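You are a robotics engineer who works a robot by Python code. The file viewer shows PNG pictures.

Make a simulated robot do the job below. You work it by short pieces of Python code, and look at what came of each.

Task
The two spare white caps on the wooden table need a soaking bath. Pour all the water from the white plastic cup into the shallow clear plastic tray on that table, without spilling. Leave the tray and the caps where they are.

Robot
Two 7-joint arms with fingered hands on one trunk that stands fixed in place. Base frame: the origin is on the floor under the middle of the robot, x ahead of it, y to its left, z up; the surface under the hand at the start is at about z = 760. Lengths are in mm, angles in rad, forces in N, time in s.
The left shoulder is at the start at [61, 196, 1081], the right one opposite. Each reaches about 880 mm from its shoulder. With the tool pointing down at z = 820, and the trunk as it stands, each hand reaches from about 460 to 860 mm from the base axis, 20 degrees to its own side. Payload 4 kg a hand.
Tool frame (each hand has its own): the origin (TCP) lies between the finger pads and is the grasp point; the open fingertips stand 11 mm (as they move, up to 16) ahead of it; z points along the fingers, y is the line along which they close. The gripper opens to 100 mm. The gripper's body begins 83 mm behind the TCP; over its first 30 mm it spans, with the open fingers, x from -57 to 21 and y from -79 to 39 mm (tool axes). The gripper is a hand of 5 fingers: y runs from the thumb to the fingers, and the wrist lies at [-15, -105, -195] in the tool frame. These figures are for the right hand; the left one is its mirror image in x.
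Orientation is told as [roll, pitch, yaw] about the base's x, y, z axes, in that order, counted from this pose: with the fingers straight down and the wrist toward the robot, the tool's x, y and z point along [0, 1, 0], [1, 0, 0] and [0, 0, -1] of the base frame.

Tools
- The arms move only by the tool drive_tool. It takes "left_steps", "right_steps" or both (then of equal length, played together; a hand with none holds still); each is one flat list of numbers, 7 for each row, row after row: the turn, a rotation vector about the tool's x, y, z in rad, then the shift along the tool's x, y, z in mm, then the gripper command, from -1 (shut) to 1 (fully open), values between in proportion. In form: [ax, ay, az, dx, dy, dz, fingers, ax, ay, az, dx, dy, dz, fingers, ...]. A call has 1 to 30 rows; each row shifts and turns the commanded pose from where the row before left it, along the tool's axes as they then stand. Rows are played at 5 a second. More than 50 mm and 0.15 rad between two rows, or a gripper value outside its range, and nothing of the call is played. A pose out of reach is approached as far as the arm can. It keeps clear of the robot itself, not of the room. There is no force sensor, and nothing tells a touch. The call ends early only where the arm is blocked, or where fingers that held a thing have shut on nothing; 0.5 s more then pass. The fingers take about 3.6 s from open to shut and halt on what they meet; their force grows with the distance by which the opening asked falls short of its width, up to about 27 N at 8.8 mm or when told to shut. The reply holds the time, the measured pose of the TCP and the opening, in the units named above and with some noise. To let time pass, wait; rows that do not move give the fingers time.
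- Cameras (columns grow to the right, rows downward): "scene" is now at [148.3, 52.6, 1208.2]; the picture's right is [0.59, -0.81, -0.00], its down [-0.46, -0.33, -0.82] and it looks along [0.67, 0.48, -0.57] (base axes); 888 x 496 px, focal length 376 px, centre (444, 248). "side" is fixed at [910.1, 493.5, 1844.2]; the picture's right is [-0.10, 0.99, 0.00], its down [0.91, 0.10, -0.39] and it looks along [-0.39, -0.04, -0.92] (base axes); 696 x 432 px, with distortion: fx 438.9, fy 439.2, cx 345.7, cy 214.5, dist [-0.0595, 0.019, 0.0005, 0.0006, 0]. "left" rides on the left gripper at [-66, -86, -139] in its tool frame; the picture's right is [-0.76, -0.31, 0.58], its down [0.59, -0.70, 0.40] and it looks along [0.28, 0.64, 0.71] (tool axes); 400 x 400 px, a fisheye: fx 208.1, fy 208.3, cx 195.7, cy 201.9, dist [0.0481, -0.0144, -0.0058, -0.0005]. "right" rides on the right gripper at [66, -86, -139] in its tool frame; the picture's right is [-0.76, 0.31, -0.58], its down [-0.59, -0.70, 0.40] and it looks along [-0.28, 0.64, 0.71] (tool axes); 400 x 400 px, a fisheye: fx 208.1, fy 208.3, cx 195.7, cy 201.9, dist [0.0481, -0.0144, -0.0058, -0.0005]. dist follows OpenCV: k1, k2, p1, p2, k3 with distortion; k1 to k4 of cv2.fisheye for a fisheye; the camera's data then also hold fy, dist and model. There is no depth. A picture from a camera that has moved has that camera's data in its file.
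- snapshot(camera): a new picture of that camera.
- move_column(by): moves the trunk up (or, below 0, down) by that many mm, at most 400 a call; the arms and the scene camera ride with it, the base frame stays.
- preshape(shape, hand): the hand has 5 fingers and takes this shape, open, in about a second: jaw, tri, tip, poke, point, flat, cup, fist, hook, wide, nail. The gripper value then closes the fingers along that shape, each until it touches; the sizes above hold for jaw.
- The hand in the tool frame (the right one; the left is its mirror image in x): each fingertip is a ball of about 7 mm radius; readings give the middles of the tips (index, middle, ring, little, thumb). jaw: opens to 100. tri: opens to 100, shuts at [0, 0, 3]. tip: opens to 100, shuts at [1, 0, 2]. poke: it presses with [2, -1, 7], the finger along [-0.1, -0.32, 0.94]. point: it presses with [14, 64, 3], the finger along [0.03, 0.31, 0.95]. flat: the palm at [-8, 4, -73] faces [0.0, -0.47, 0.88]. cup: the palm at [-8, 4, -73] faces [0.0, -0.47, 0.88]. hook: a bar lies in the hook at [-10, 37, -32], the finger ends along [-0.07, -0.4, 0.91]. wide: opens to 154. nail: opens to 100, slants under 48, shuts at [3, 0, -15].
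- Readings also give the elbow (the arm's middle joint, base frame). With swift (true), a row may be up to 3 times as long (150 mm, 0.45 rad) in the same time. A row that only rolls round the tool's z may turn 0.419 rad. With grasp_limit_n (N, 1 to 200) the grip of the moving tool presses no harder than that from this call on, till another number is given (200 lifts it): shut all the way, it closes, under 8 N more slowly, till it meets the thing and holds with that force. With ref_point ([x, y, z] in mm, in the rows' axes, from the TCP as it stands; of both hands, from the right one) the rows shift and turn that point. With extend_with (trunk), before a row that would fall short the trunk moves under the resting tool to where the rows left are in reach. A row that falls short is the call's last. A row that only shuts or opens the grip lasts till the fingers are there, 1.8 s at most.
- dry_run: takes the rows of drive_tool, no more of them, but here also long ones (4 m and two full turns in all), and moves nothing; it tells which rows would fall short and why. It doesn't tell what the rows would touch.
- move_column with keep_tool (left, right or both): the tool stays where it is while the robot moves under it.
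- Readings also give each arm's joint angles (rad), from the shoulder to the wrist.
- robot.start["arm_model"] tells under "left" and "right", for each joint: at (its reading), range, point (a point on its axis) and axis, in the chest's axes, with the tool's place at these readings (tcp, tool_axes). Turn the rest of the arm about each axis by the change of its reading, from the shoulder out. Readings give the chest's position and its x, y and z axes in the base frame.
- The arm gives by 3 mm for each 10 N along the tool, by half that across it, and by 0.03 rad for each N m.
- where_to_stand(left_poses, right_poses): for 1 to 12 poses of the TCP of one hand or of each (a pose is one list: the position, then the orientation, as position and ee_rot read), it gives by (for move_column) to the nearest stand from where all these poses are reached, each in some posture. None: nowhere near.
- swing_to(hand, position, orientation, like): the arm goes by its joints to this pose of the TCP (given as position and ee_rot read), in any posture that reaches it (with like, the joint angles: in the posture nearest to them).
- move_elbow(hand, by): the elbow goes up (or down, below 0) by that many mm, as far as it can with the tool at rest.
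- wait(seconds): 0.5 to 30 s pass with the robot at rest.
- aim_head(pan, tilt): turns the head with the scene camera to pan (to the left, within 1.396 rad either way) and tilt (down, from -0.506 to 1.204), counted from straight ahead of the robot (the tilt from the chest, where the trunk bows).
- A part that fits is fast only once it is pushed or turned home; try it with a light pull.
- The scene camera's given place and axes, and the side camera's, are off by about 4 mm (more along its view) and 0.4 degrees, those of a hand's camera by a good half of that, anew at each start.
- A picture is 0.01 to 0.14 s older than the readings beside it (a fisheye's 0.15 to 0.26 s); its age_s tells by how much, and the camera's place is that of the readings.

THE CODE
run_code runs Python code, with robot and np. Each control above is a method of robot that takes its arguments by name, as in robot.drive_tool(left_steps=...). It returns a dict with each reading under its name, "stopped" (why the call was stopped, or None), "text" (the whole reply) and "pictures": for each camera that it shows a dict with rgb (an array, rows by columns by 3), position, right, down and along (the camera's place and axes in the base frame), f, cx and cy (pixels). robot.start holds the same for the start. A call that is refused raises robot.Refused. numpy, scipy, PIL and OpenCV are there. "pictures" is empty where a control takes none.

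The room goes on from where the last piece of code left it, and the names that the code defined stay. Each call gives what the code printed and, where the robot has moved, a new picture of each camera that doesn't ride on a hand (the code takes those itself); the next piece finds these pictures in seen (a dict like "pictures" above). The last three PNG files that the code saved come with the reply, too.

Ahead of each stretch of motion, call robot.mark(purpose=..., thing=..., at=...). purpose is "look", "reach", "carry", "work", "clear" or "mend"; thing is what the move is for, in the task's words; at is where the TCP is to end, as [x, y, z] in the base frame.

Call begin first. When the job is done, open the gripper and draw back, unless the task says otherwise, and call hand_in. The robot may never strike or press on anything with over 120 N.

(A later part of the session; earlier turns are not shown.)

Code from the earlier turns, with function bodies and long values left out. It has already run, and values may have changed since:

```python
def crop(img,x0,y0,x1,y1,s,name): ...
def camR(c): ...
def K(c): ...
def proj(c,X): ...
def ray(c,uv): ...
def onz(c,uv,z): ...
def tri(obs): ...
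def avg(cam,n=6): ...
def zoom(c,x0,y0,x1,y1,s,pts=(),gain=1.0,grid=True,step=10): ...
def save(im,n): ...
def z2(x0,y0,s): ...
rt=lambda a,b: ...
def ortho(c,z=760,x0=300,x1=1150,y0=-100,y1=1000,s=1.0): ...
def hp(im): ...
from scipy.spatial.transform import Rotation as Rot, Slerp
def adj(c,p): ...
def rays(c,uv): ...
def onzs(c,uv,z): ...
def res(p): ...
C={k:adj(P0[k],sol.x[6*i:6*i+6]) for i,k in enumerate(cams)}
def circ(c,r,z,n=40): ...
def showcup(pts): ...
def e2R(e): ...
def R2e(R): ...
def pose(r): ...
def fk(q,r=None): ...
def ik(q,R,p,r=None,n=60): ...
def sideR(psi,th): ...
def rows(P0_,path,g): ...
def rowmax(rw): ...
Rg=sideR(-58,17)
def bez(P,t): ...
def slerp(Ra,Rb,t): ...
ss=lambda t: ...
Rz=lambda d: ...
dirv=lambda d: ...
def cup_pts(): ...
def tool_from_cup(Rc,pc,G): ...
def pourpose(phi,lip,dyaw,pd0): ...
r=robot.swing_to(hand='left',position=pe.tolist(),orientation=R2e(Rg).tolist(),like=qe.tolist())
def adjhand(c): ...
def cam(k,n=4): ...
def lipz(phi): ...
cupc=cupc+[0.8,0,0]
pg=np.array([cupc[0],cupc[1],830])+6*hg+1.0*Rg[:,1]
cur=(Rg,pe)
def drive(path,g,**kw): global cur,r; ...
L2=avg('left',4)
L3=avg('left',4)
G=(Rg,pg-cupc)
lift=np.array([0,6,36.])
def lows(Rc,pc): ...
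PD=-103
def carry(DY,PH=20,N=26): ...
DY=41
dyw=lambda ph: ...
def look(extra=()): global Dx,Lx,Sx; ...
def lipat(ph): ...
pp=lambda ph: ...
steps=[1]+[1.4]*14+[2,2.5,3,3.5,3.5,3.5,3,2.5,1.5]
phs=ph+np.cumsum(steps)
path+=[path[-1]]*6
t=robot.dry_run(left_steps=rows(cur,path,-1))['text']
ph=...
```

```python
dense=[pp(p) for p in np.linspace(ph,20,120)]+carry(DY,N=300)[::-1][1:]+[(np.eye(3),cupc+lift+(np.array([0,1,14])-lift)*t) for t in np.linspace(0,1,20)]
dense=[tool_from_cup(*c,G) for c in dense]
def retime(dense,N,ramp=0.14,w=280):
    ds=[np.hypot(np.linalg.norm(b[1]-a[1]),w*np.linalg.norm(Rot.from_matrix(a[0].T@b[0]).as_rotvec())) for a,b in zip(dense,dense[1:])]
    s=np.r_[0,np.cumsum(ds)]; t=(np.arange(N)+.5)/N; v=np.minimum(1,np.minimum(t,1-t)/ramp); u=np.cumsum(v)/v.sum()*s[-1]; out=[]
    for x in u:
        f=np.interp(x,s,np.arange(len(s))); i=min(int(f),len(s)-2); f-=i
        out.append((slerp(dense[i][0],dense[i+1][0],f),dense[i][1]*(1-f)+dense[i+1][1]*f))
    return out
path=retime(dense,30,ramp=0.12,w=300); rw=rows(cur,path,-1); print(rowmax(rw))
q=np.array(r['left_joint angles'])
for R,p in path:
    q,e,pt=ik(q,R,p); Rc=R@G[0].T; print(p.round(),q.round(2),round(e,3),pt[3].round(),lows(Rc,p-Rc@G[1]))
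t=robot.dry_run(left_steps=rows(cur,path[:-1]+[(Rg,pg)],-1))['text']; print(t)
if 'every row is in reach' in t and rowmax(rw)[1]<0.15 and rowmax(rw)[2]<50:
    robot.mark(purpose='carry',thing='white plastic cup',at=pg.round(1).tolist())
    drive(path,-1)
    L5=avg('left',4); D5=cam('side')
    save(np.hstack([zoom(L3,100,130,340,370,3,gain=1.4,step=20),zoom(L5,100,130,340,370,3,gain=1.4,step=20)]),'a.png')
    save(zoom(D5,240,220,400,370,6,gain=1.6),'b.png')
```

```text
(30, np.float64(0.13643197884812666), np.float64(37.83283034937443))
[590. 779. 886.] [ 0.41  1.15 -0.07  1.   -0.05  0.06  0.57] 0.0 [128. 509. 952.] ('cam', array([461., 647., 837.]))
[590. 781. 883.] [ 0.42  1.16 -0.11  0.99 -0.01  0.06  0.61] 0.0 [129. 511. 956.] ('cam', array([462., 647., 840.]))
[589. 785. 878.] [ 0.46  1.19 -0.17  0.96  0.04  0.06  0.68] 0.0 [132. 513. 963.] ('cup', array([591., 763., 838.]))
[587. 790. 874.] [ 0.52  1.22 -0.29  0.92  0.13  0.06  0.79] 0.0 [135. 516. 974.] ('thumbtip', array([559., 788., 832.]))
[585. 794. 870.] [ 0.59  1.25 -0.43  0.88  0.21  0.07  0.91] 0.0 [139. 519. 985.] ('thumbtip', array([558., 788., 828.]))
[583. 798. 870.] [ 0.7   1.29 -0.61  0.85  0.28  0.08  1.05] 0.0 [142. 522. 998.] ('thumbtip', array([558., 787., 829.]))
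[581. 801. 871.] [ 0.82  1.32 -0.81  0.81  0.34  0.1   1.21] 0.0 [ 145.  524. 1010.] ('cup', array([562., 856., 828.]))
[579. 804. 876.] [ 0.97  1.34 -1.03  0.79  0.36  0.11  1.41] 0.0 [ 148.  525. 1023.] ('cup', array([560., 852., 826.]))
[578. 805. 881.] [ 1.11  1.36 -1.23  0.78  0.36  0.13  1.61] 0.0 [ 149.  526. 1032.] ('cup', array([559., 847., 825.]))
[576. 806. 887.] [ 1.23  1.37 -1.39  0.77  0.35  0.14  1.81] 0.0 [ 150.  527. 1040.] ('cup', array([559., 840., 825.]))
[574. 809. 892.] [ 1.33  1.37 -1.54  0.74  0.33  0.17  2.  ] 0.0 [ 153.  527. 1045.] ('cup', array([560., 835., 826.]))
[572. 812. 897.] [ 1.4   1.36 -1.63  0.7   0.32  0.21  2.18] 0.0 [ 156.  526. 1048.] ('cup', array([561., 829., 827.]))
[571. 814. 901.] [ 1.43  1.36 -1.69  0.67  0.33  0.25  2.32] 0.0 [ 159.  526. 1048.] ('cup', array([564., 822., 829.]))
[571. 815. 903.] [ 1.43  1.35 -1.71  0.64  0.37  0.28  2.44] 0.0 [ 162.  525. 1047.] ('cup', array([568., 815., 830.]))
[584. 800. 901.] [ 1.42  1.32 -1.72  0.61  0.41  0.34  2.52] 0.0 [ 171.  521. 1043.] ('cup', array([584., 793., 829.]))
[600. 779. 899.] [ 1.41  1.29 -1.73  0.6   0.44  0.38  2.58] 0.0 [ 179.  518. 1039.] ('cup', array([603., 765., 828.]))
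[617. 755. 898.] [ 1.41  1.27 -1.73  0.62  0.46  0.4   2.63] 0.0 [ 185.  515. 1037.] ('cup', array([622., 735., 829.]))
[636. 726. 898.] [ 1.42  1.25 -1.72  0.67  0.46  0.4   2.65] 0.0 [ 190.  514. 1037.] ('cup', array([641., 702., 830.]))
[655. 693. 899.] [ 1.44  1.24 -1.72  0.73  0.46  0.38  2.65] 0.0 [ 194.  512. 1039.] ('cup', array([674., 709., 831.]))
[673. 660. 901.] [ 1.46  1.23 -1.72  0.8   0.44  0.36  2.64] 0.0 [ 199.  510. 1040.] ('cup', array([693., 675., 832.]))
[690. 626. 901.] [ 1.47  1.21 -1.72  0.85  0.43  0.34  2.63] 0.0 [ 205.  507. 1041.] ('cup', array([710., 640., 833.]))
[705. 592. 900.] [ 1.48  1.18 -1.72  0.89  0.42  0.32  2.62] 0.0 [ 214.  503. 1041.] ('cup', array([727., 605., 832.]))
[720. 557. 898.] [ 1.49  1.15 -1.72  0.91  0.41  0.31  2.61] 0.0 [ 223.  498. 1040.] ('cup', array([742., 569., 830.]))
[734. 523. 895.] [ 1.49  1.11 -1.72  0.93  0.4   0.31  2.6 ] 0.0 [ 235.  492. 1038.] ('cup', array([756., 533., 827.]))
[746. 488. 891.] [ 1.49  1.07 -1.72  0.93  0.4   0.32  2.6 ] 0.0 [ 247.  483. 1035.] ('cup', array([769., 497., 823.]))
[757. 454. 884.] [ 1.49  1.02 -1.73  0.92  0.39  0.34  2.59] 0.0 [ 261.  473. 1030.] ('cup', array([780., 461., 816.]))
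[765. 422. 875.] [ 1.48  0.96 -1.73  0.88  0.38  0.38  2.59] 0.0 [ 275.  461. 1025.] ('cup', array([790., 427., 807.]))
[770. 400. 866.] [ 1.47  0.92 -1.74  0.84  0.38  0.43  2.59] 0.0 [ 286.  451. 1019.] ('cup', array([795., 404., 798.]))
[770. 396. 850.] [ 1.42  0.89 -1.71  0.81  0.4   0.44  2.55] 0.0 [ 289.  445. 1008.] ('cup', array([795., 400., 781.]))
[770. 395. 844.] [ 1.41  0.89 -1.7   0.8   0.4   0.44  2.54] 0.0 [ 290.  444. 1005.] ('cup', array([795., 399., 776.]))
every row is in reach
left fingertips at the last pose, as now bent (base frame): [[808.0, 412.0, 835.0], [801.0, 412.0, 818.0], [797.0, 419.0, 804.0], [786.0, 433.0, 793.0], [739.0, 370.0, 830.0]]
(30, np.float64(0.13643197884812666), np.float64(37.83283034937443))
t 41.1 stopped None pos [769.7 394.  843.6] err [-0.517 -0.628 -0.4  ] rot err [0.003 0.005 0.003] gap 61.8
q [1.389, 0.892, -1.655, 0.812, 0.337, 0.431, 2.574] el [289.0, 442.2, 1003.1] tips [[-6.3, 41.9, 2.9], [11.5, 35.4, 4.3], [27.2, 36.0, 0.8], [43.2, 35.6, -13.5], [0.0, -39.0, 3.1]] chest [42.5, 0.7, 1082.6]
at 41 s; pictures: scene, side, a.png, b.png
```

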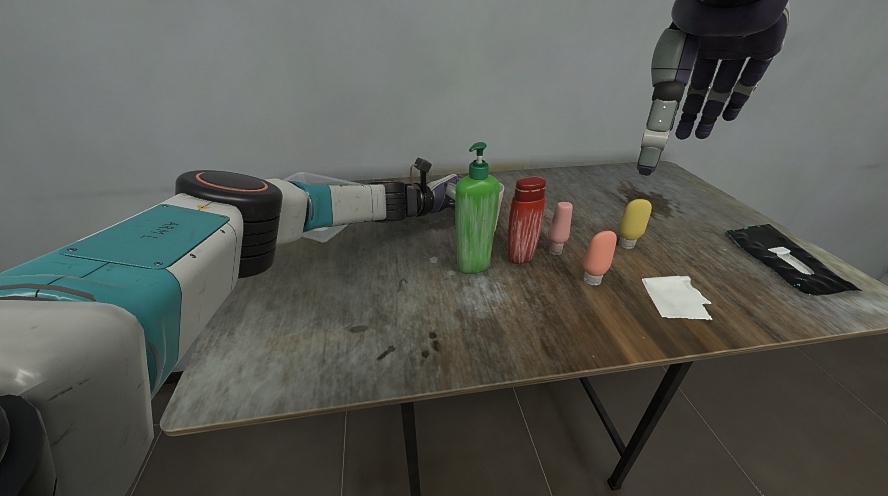

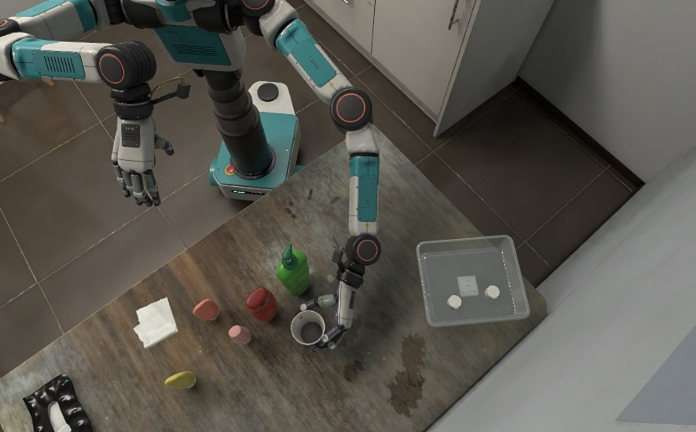

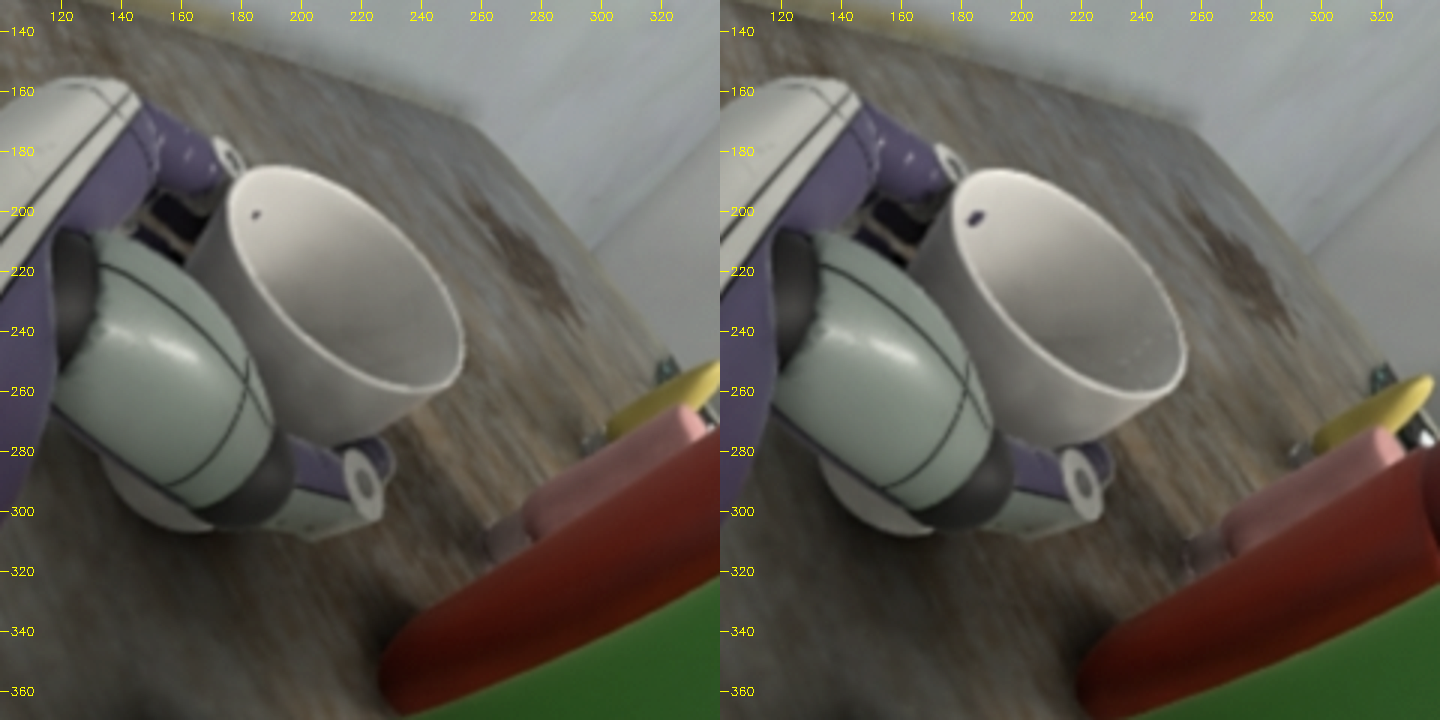

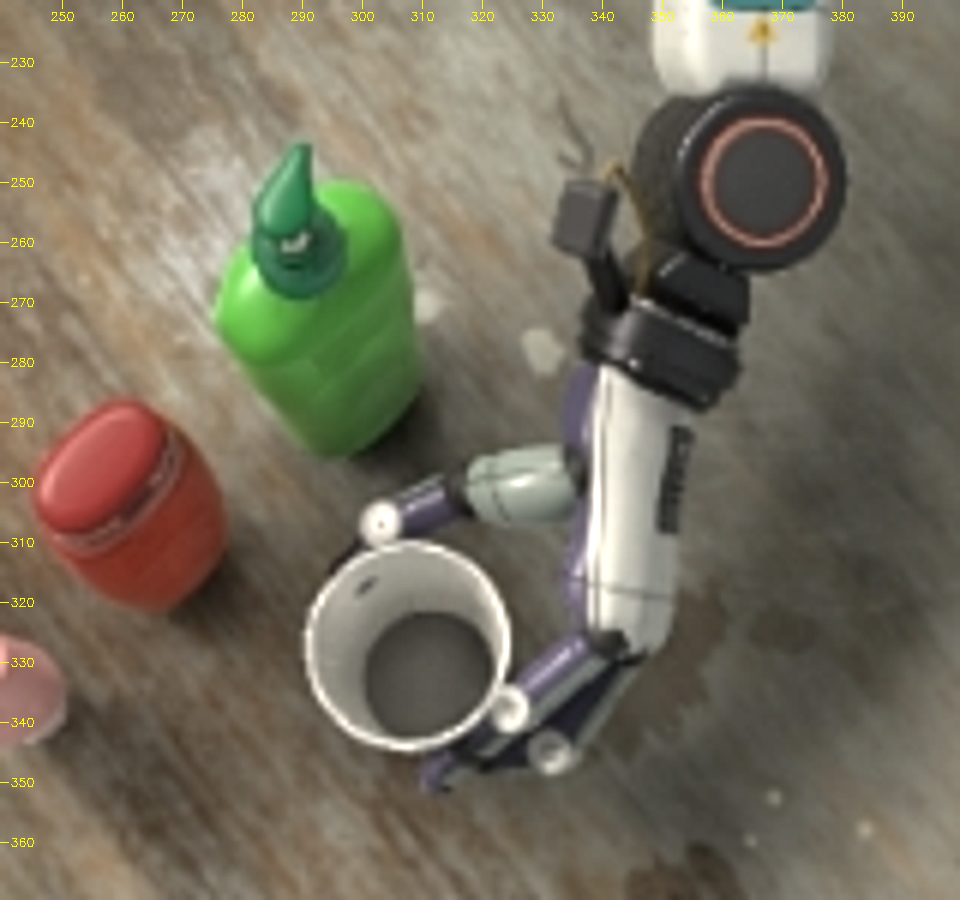

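```python
p1=pg+[0,0,0.7]; p0_=cur[1]
robot.mark(purpose='carry',thing='white plastic cup',at=p1.round(1).tolist())
drive([(Rg,p0_+(p1-p0_)*t) for t in (.25,.6,.87,1)],-1)
pout=pg-135*Rg[:,2]+[0,0,55]
if r['stopped'] is None:
    robot.mark(purpose='clear',thing='white plastic cup',at=pout.round(1).tolist())
    drive([cur],1)
L6=avg('left',3); D6=cam('side',3)
save(np.hstack([zoom(L2,100,130,340,370,3,gain=1.4,step=20),zoom(L6,100,130,340,370,3,gain=1.4,step=20)]),'a.png')
save(zoom(D6,240,220,400,370,6,gain=1.6),'b.png')
```

```text
(4, np.float64(0.0), np.float64(4.668139350961982))
t 42.1 stopped None pos [769.5 393.5 830.5] err [-0.717 -0.128 -0.2  ] rot err [0.001 0.004 0.003] gap 61.8
q [1.358, 0.867, -1.632, 0.773, 0.349, 0.452, 2.55] el [288.9, 439.2, 993.0] tips [[-6.3, 41.9, 2.9], [11.5, 35.4, 4.3], [27.2, 36.0, 0.8], [43.2, 35.6, -13.5], [0.0, -39.0, 3.1]] chest [42.4, 0.7, 1082.7]
(1, np.float64(0.0), np.float64(0.0))
t 44.0 stopped None pos [769.5 393.7 830.1] err [-0.717  0.072 -0.6  ] rot err [0.003 0.005 0.003] gap 100.0
q [1.358, 0.869, -1.634, 0.773, 0.349, 0.45, 2.55] el [291.0, 437.8, 994.1] tips [[-5.7, 54.8, -0.5], [10.6, 57.1, 3.9], [28.1, 58.6, -0.3], [42.9, 53.3, -20.2], [0.4, -58.0, 2.7]] chest [42.5, 0.7, 1082.6]
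at 44 s; pictures: scene, side, a.png, b.png
```

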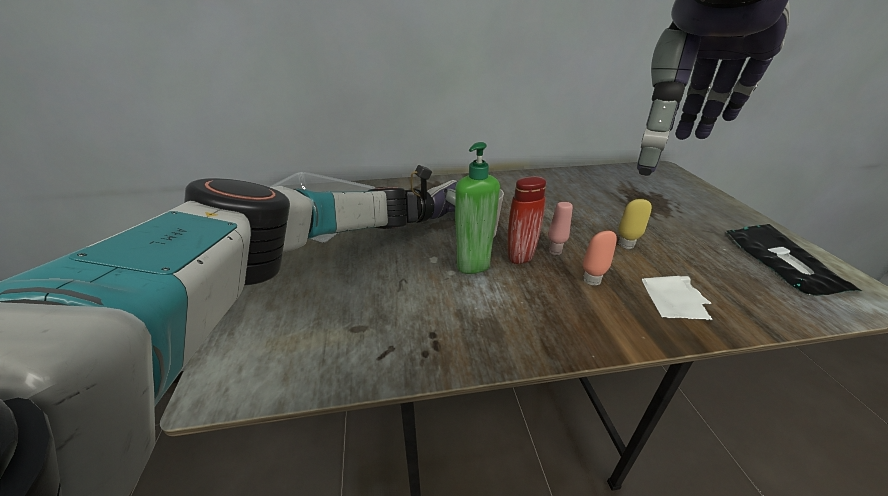

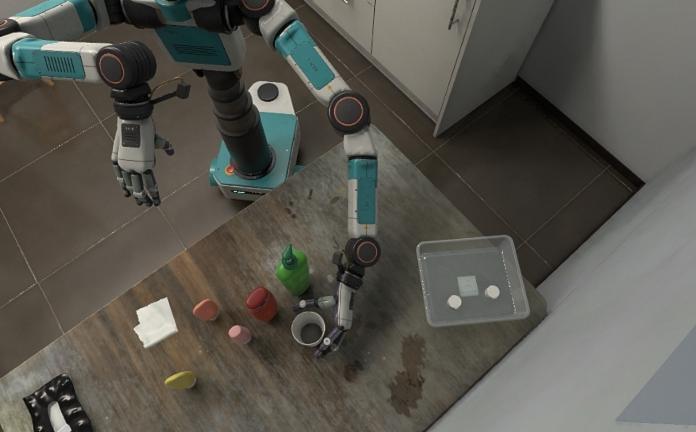

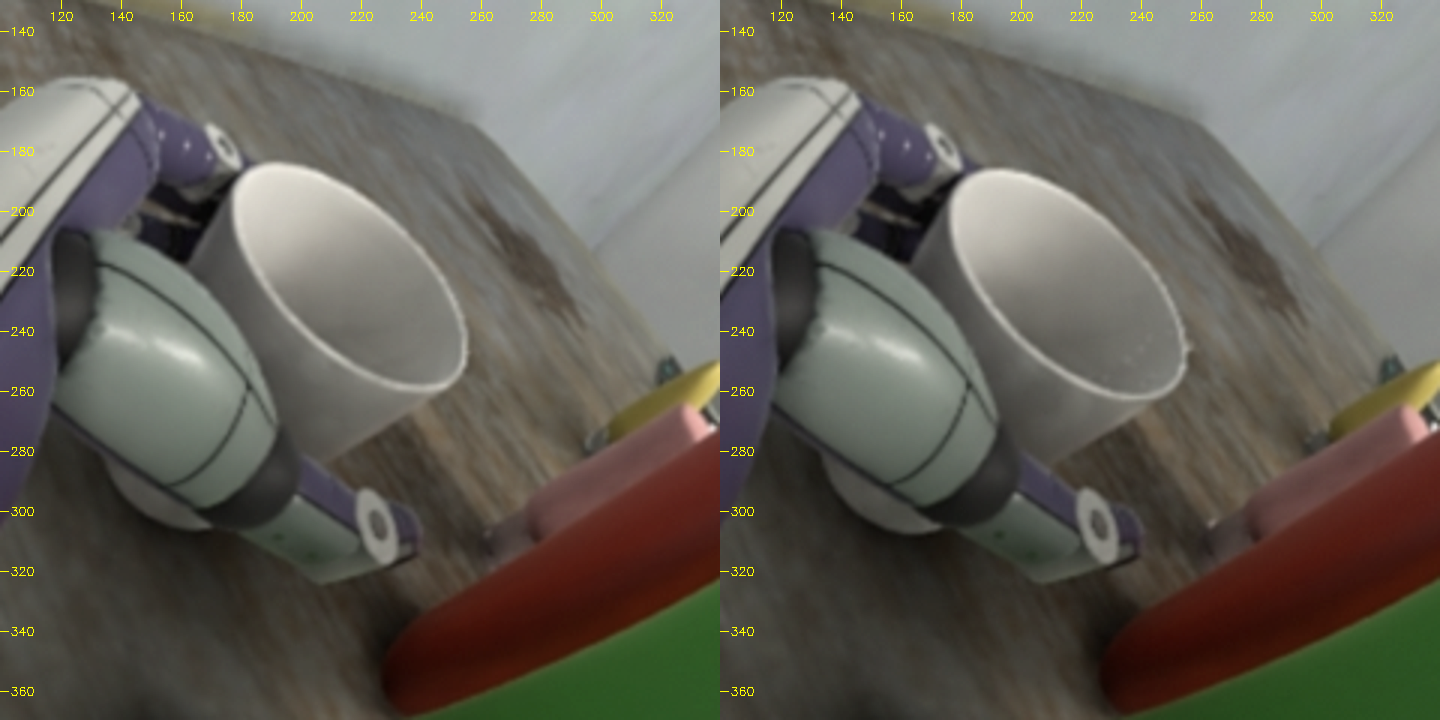

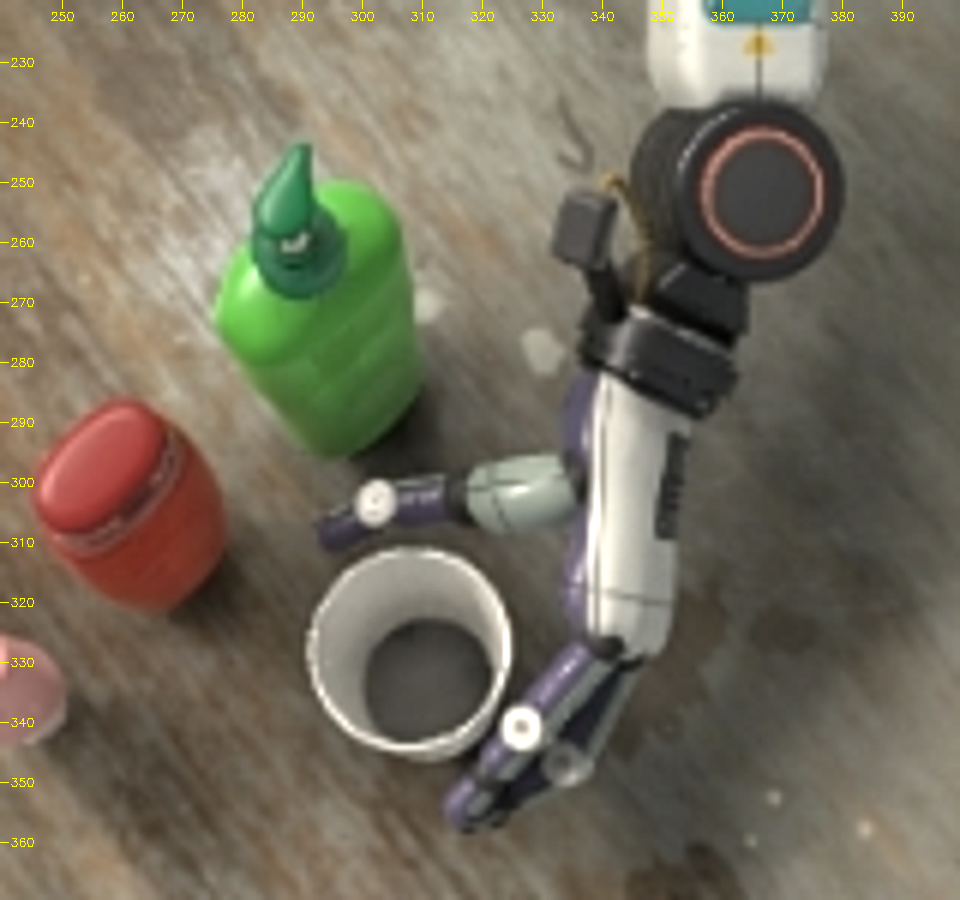

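```python
robot.mark(purpose='clear',thing='white plastic cup',at=pout.round(1).tolist())
drive([(Rg,bez([p1,p1-85*Rg[:,2],pout],ss(t))) for t in np.arange(1,11)/10],1)
D7,S7=cam('side',6),cam('scene',6)
save(np.vstack([zoom(C['side'],150,190,620,420,3,gain=1.5,grid=False),zoom(D7,150,190,620,420,3,gain=1.5,grid=False)]),'a.png')
save(np.vstack([np.hstack([zoom(c,400,215,560,345,5,gain=1.4) for c in (C['side'],D7)]),np.hstack([zoom(c,268,305,348,355,10,gain=1.6) for c in (C['side'],D7)])]),'b.png')
```

```text
(10, np.float64(0.0), np.float64(23.672112799207014))
t 46.4 stopped None pos [701.1 503.2 925.1] err [-0.704  0.088  0.63 ] rot err [0.002 0.007 0.003] gap 100.0
q [1.592, 1.157, -1.792, 0.906, 0.162, 0.593, 2.803] el [225.6, 498.5, 1052.4] tips [[-6.1, 55.6, 0.3], [10.6, 57.1, 3.9], [28.1, 58.6, -0.3], [44.2, 52.9, -21.2], [0.4, -58.0, 2.7]] chest [42.4, 0.7, 1082.6]
at 46 s; pictures: scene, side, a.png, b.png
```

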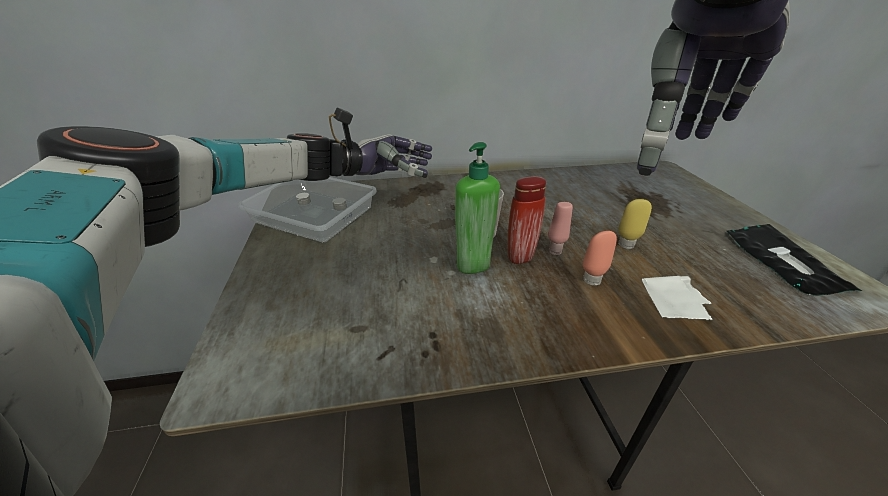

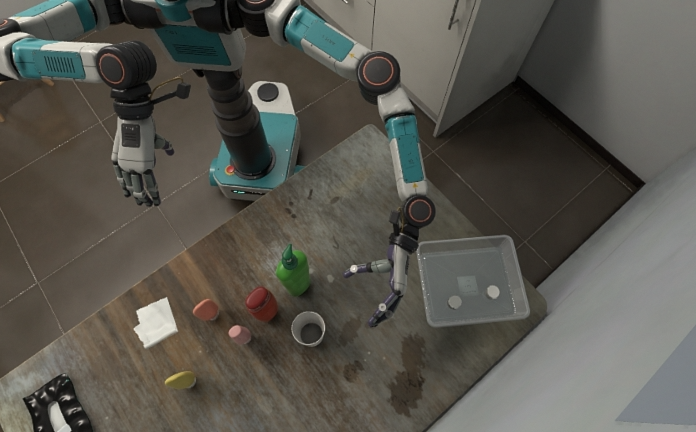

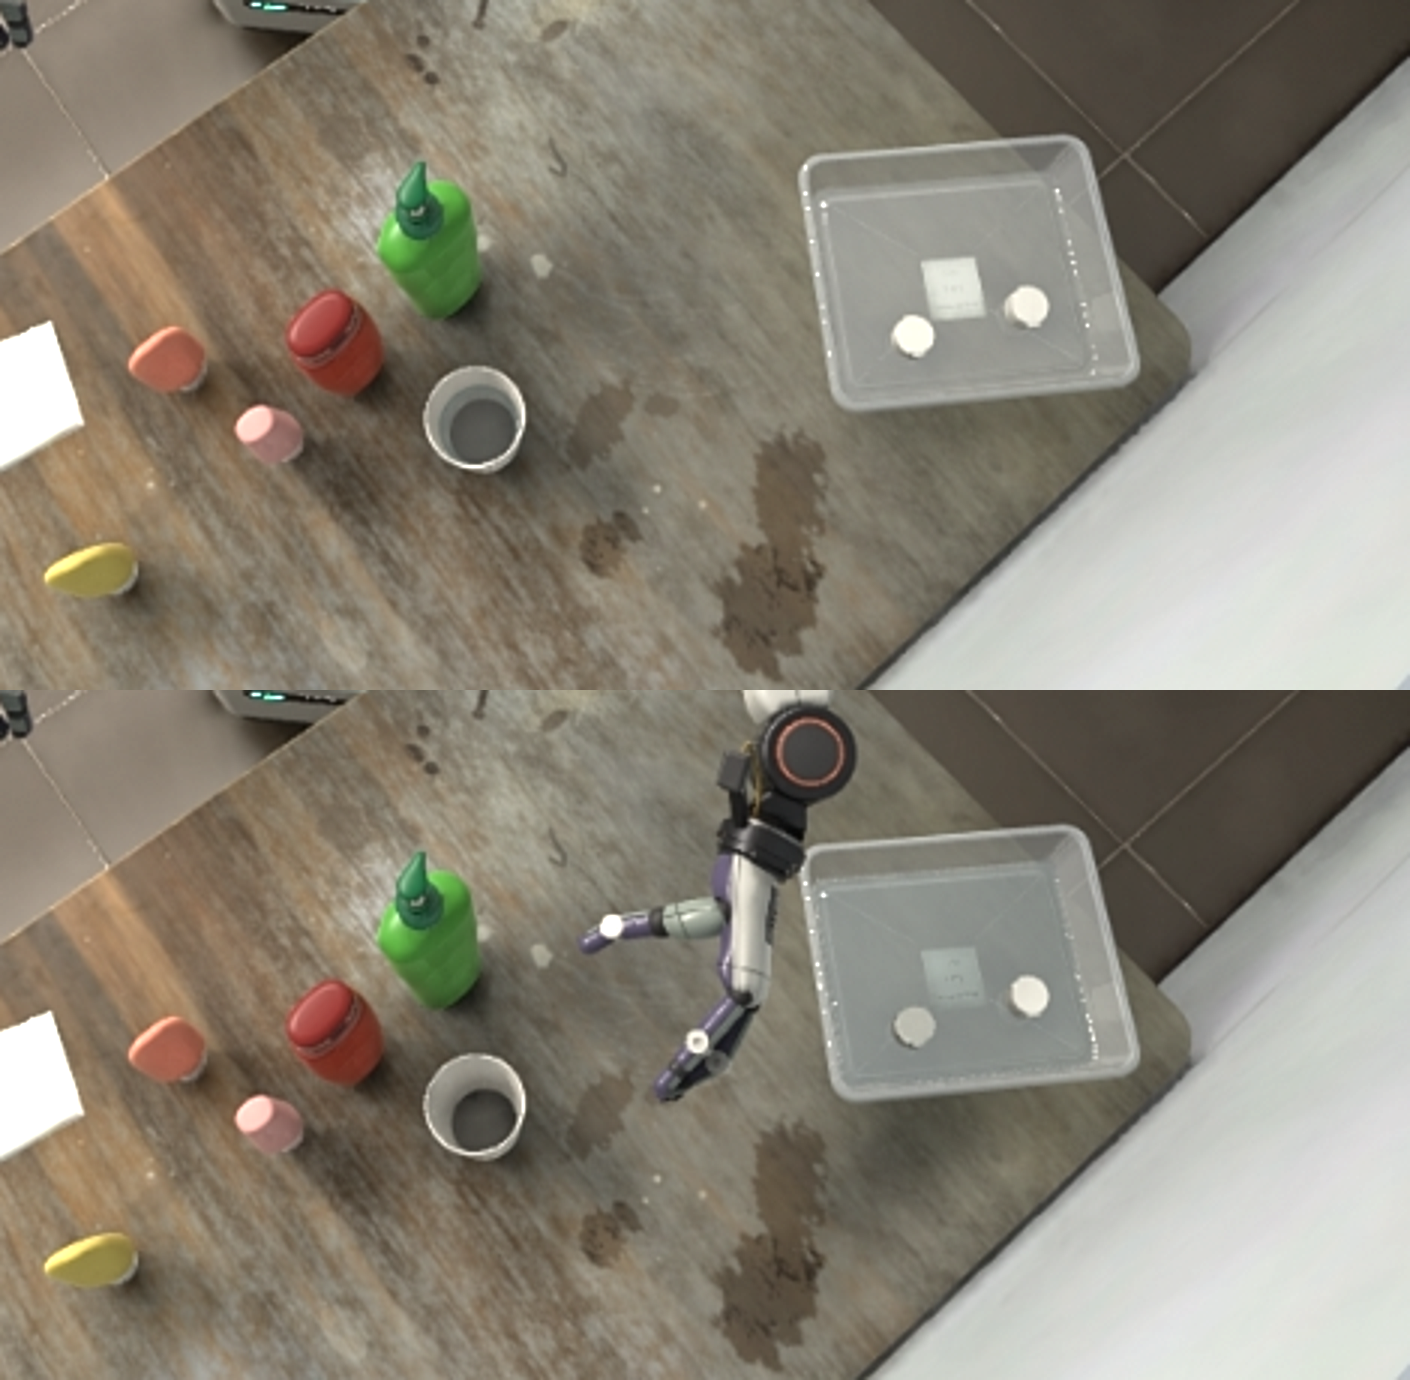

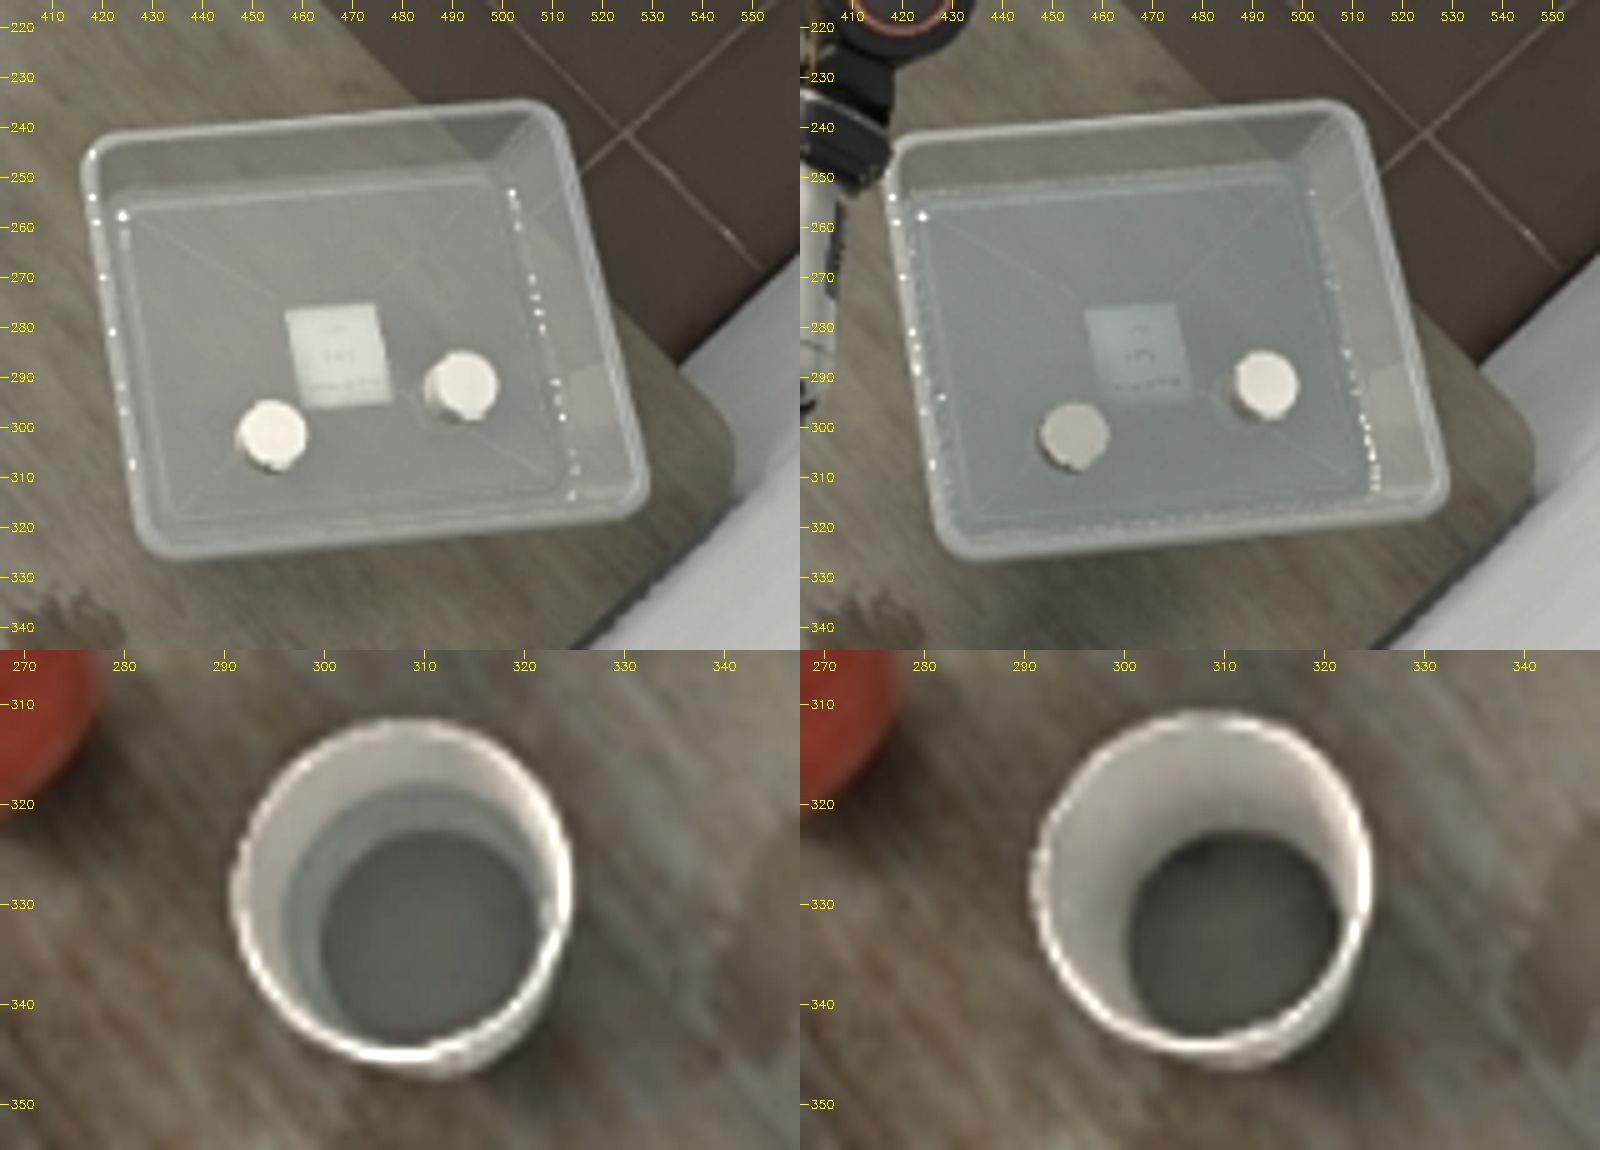

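Request:
hand_in()

```text
Handed in.
```

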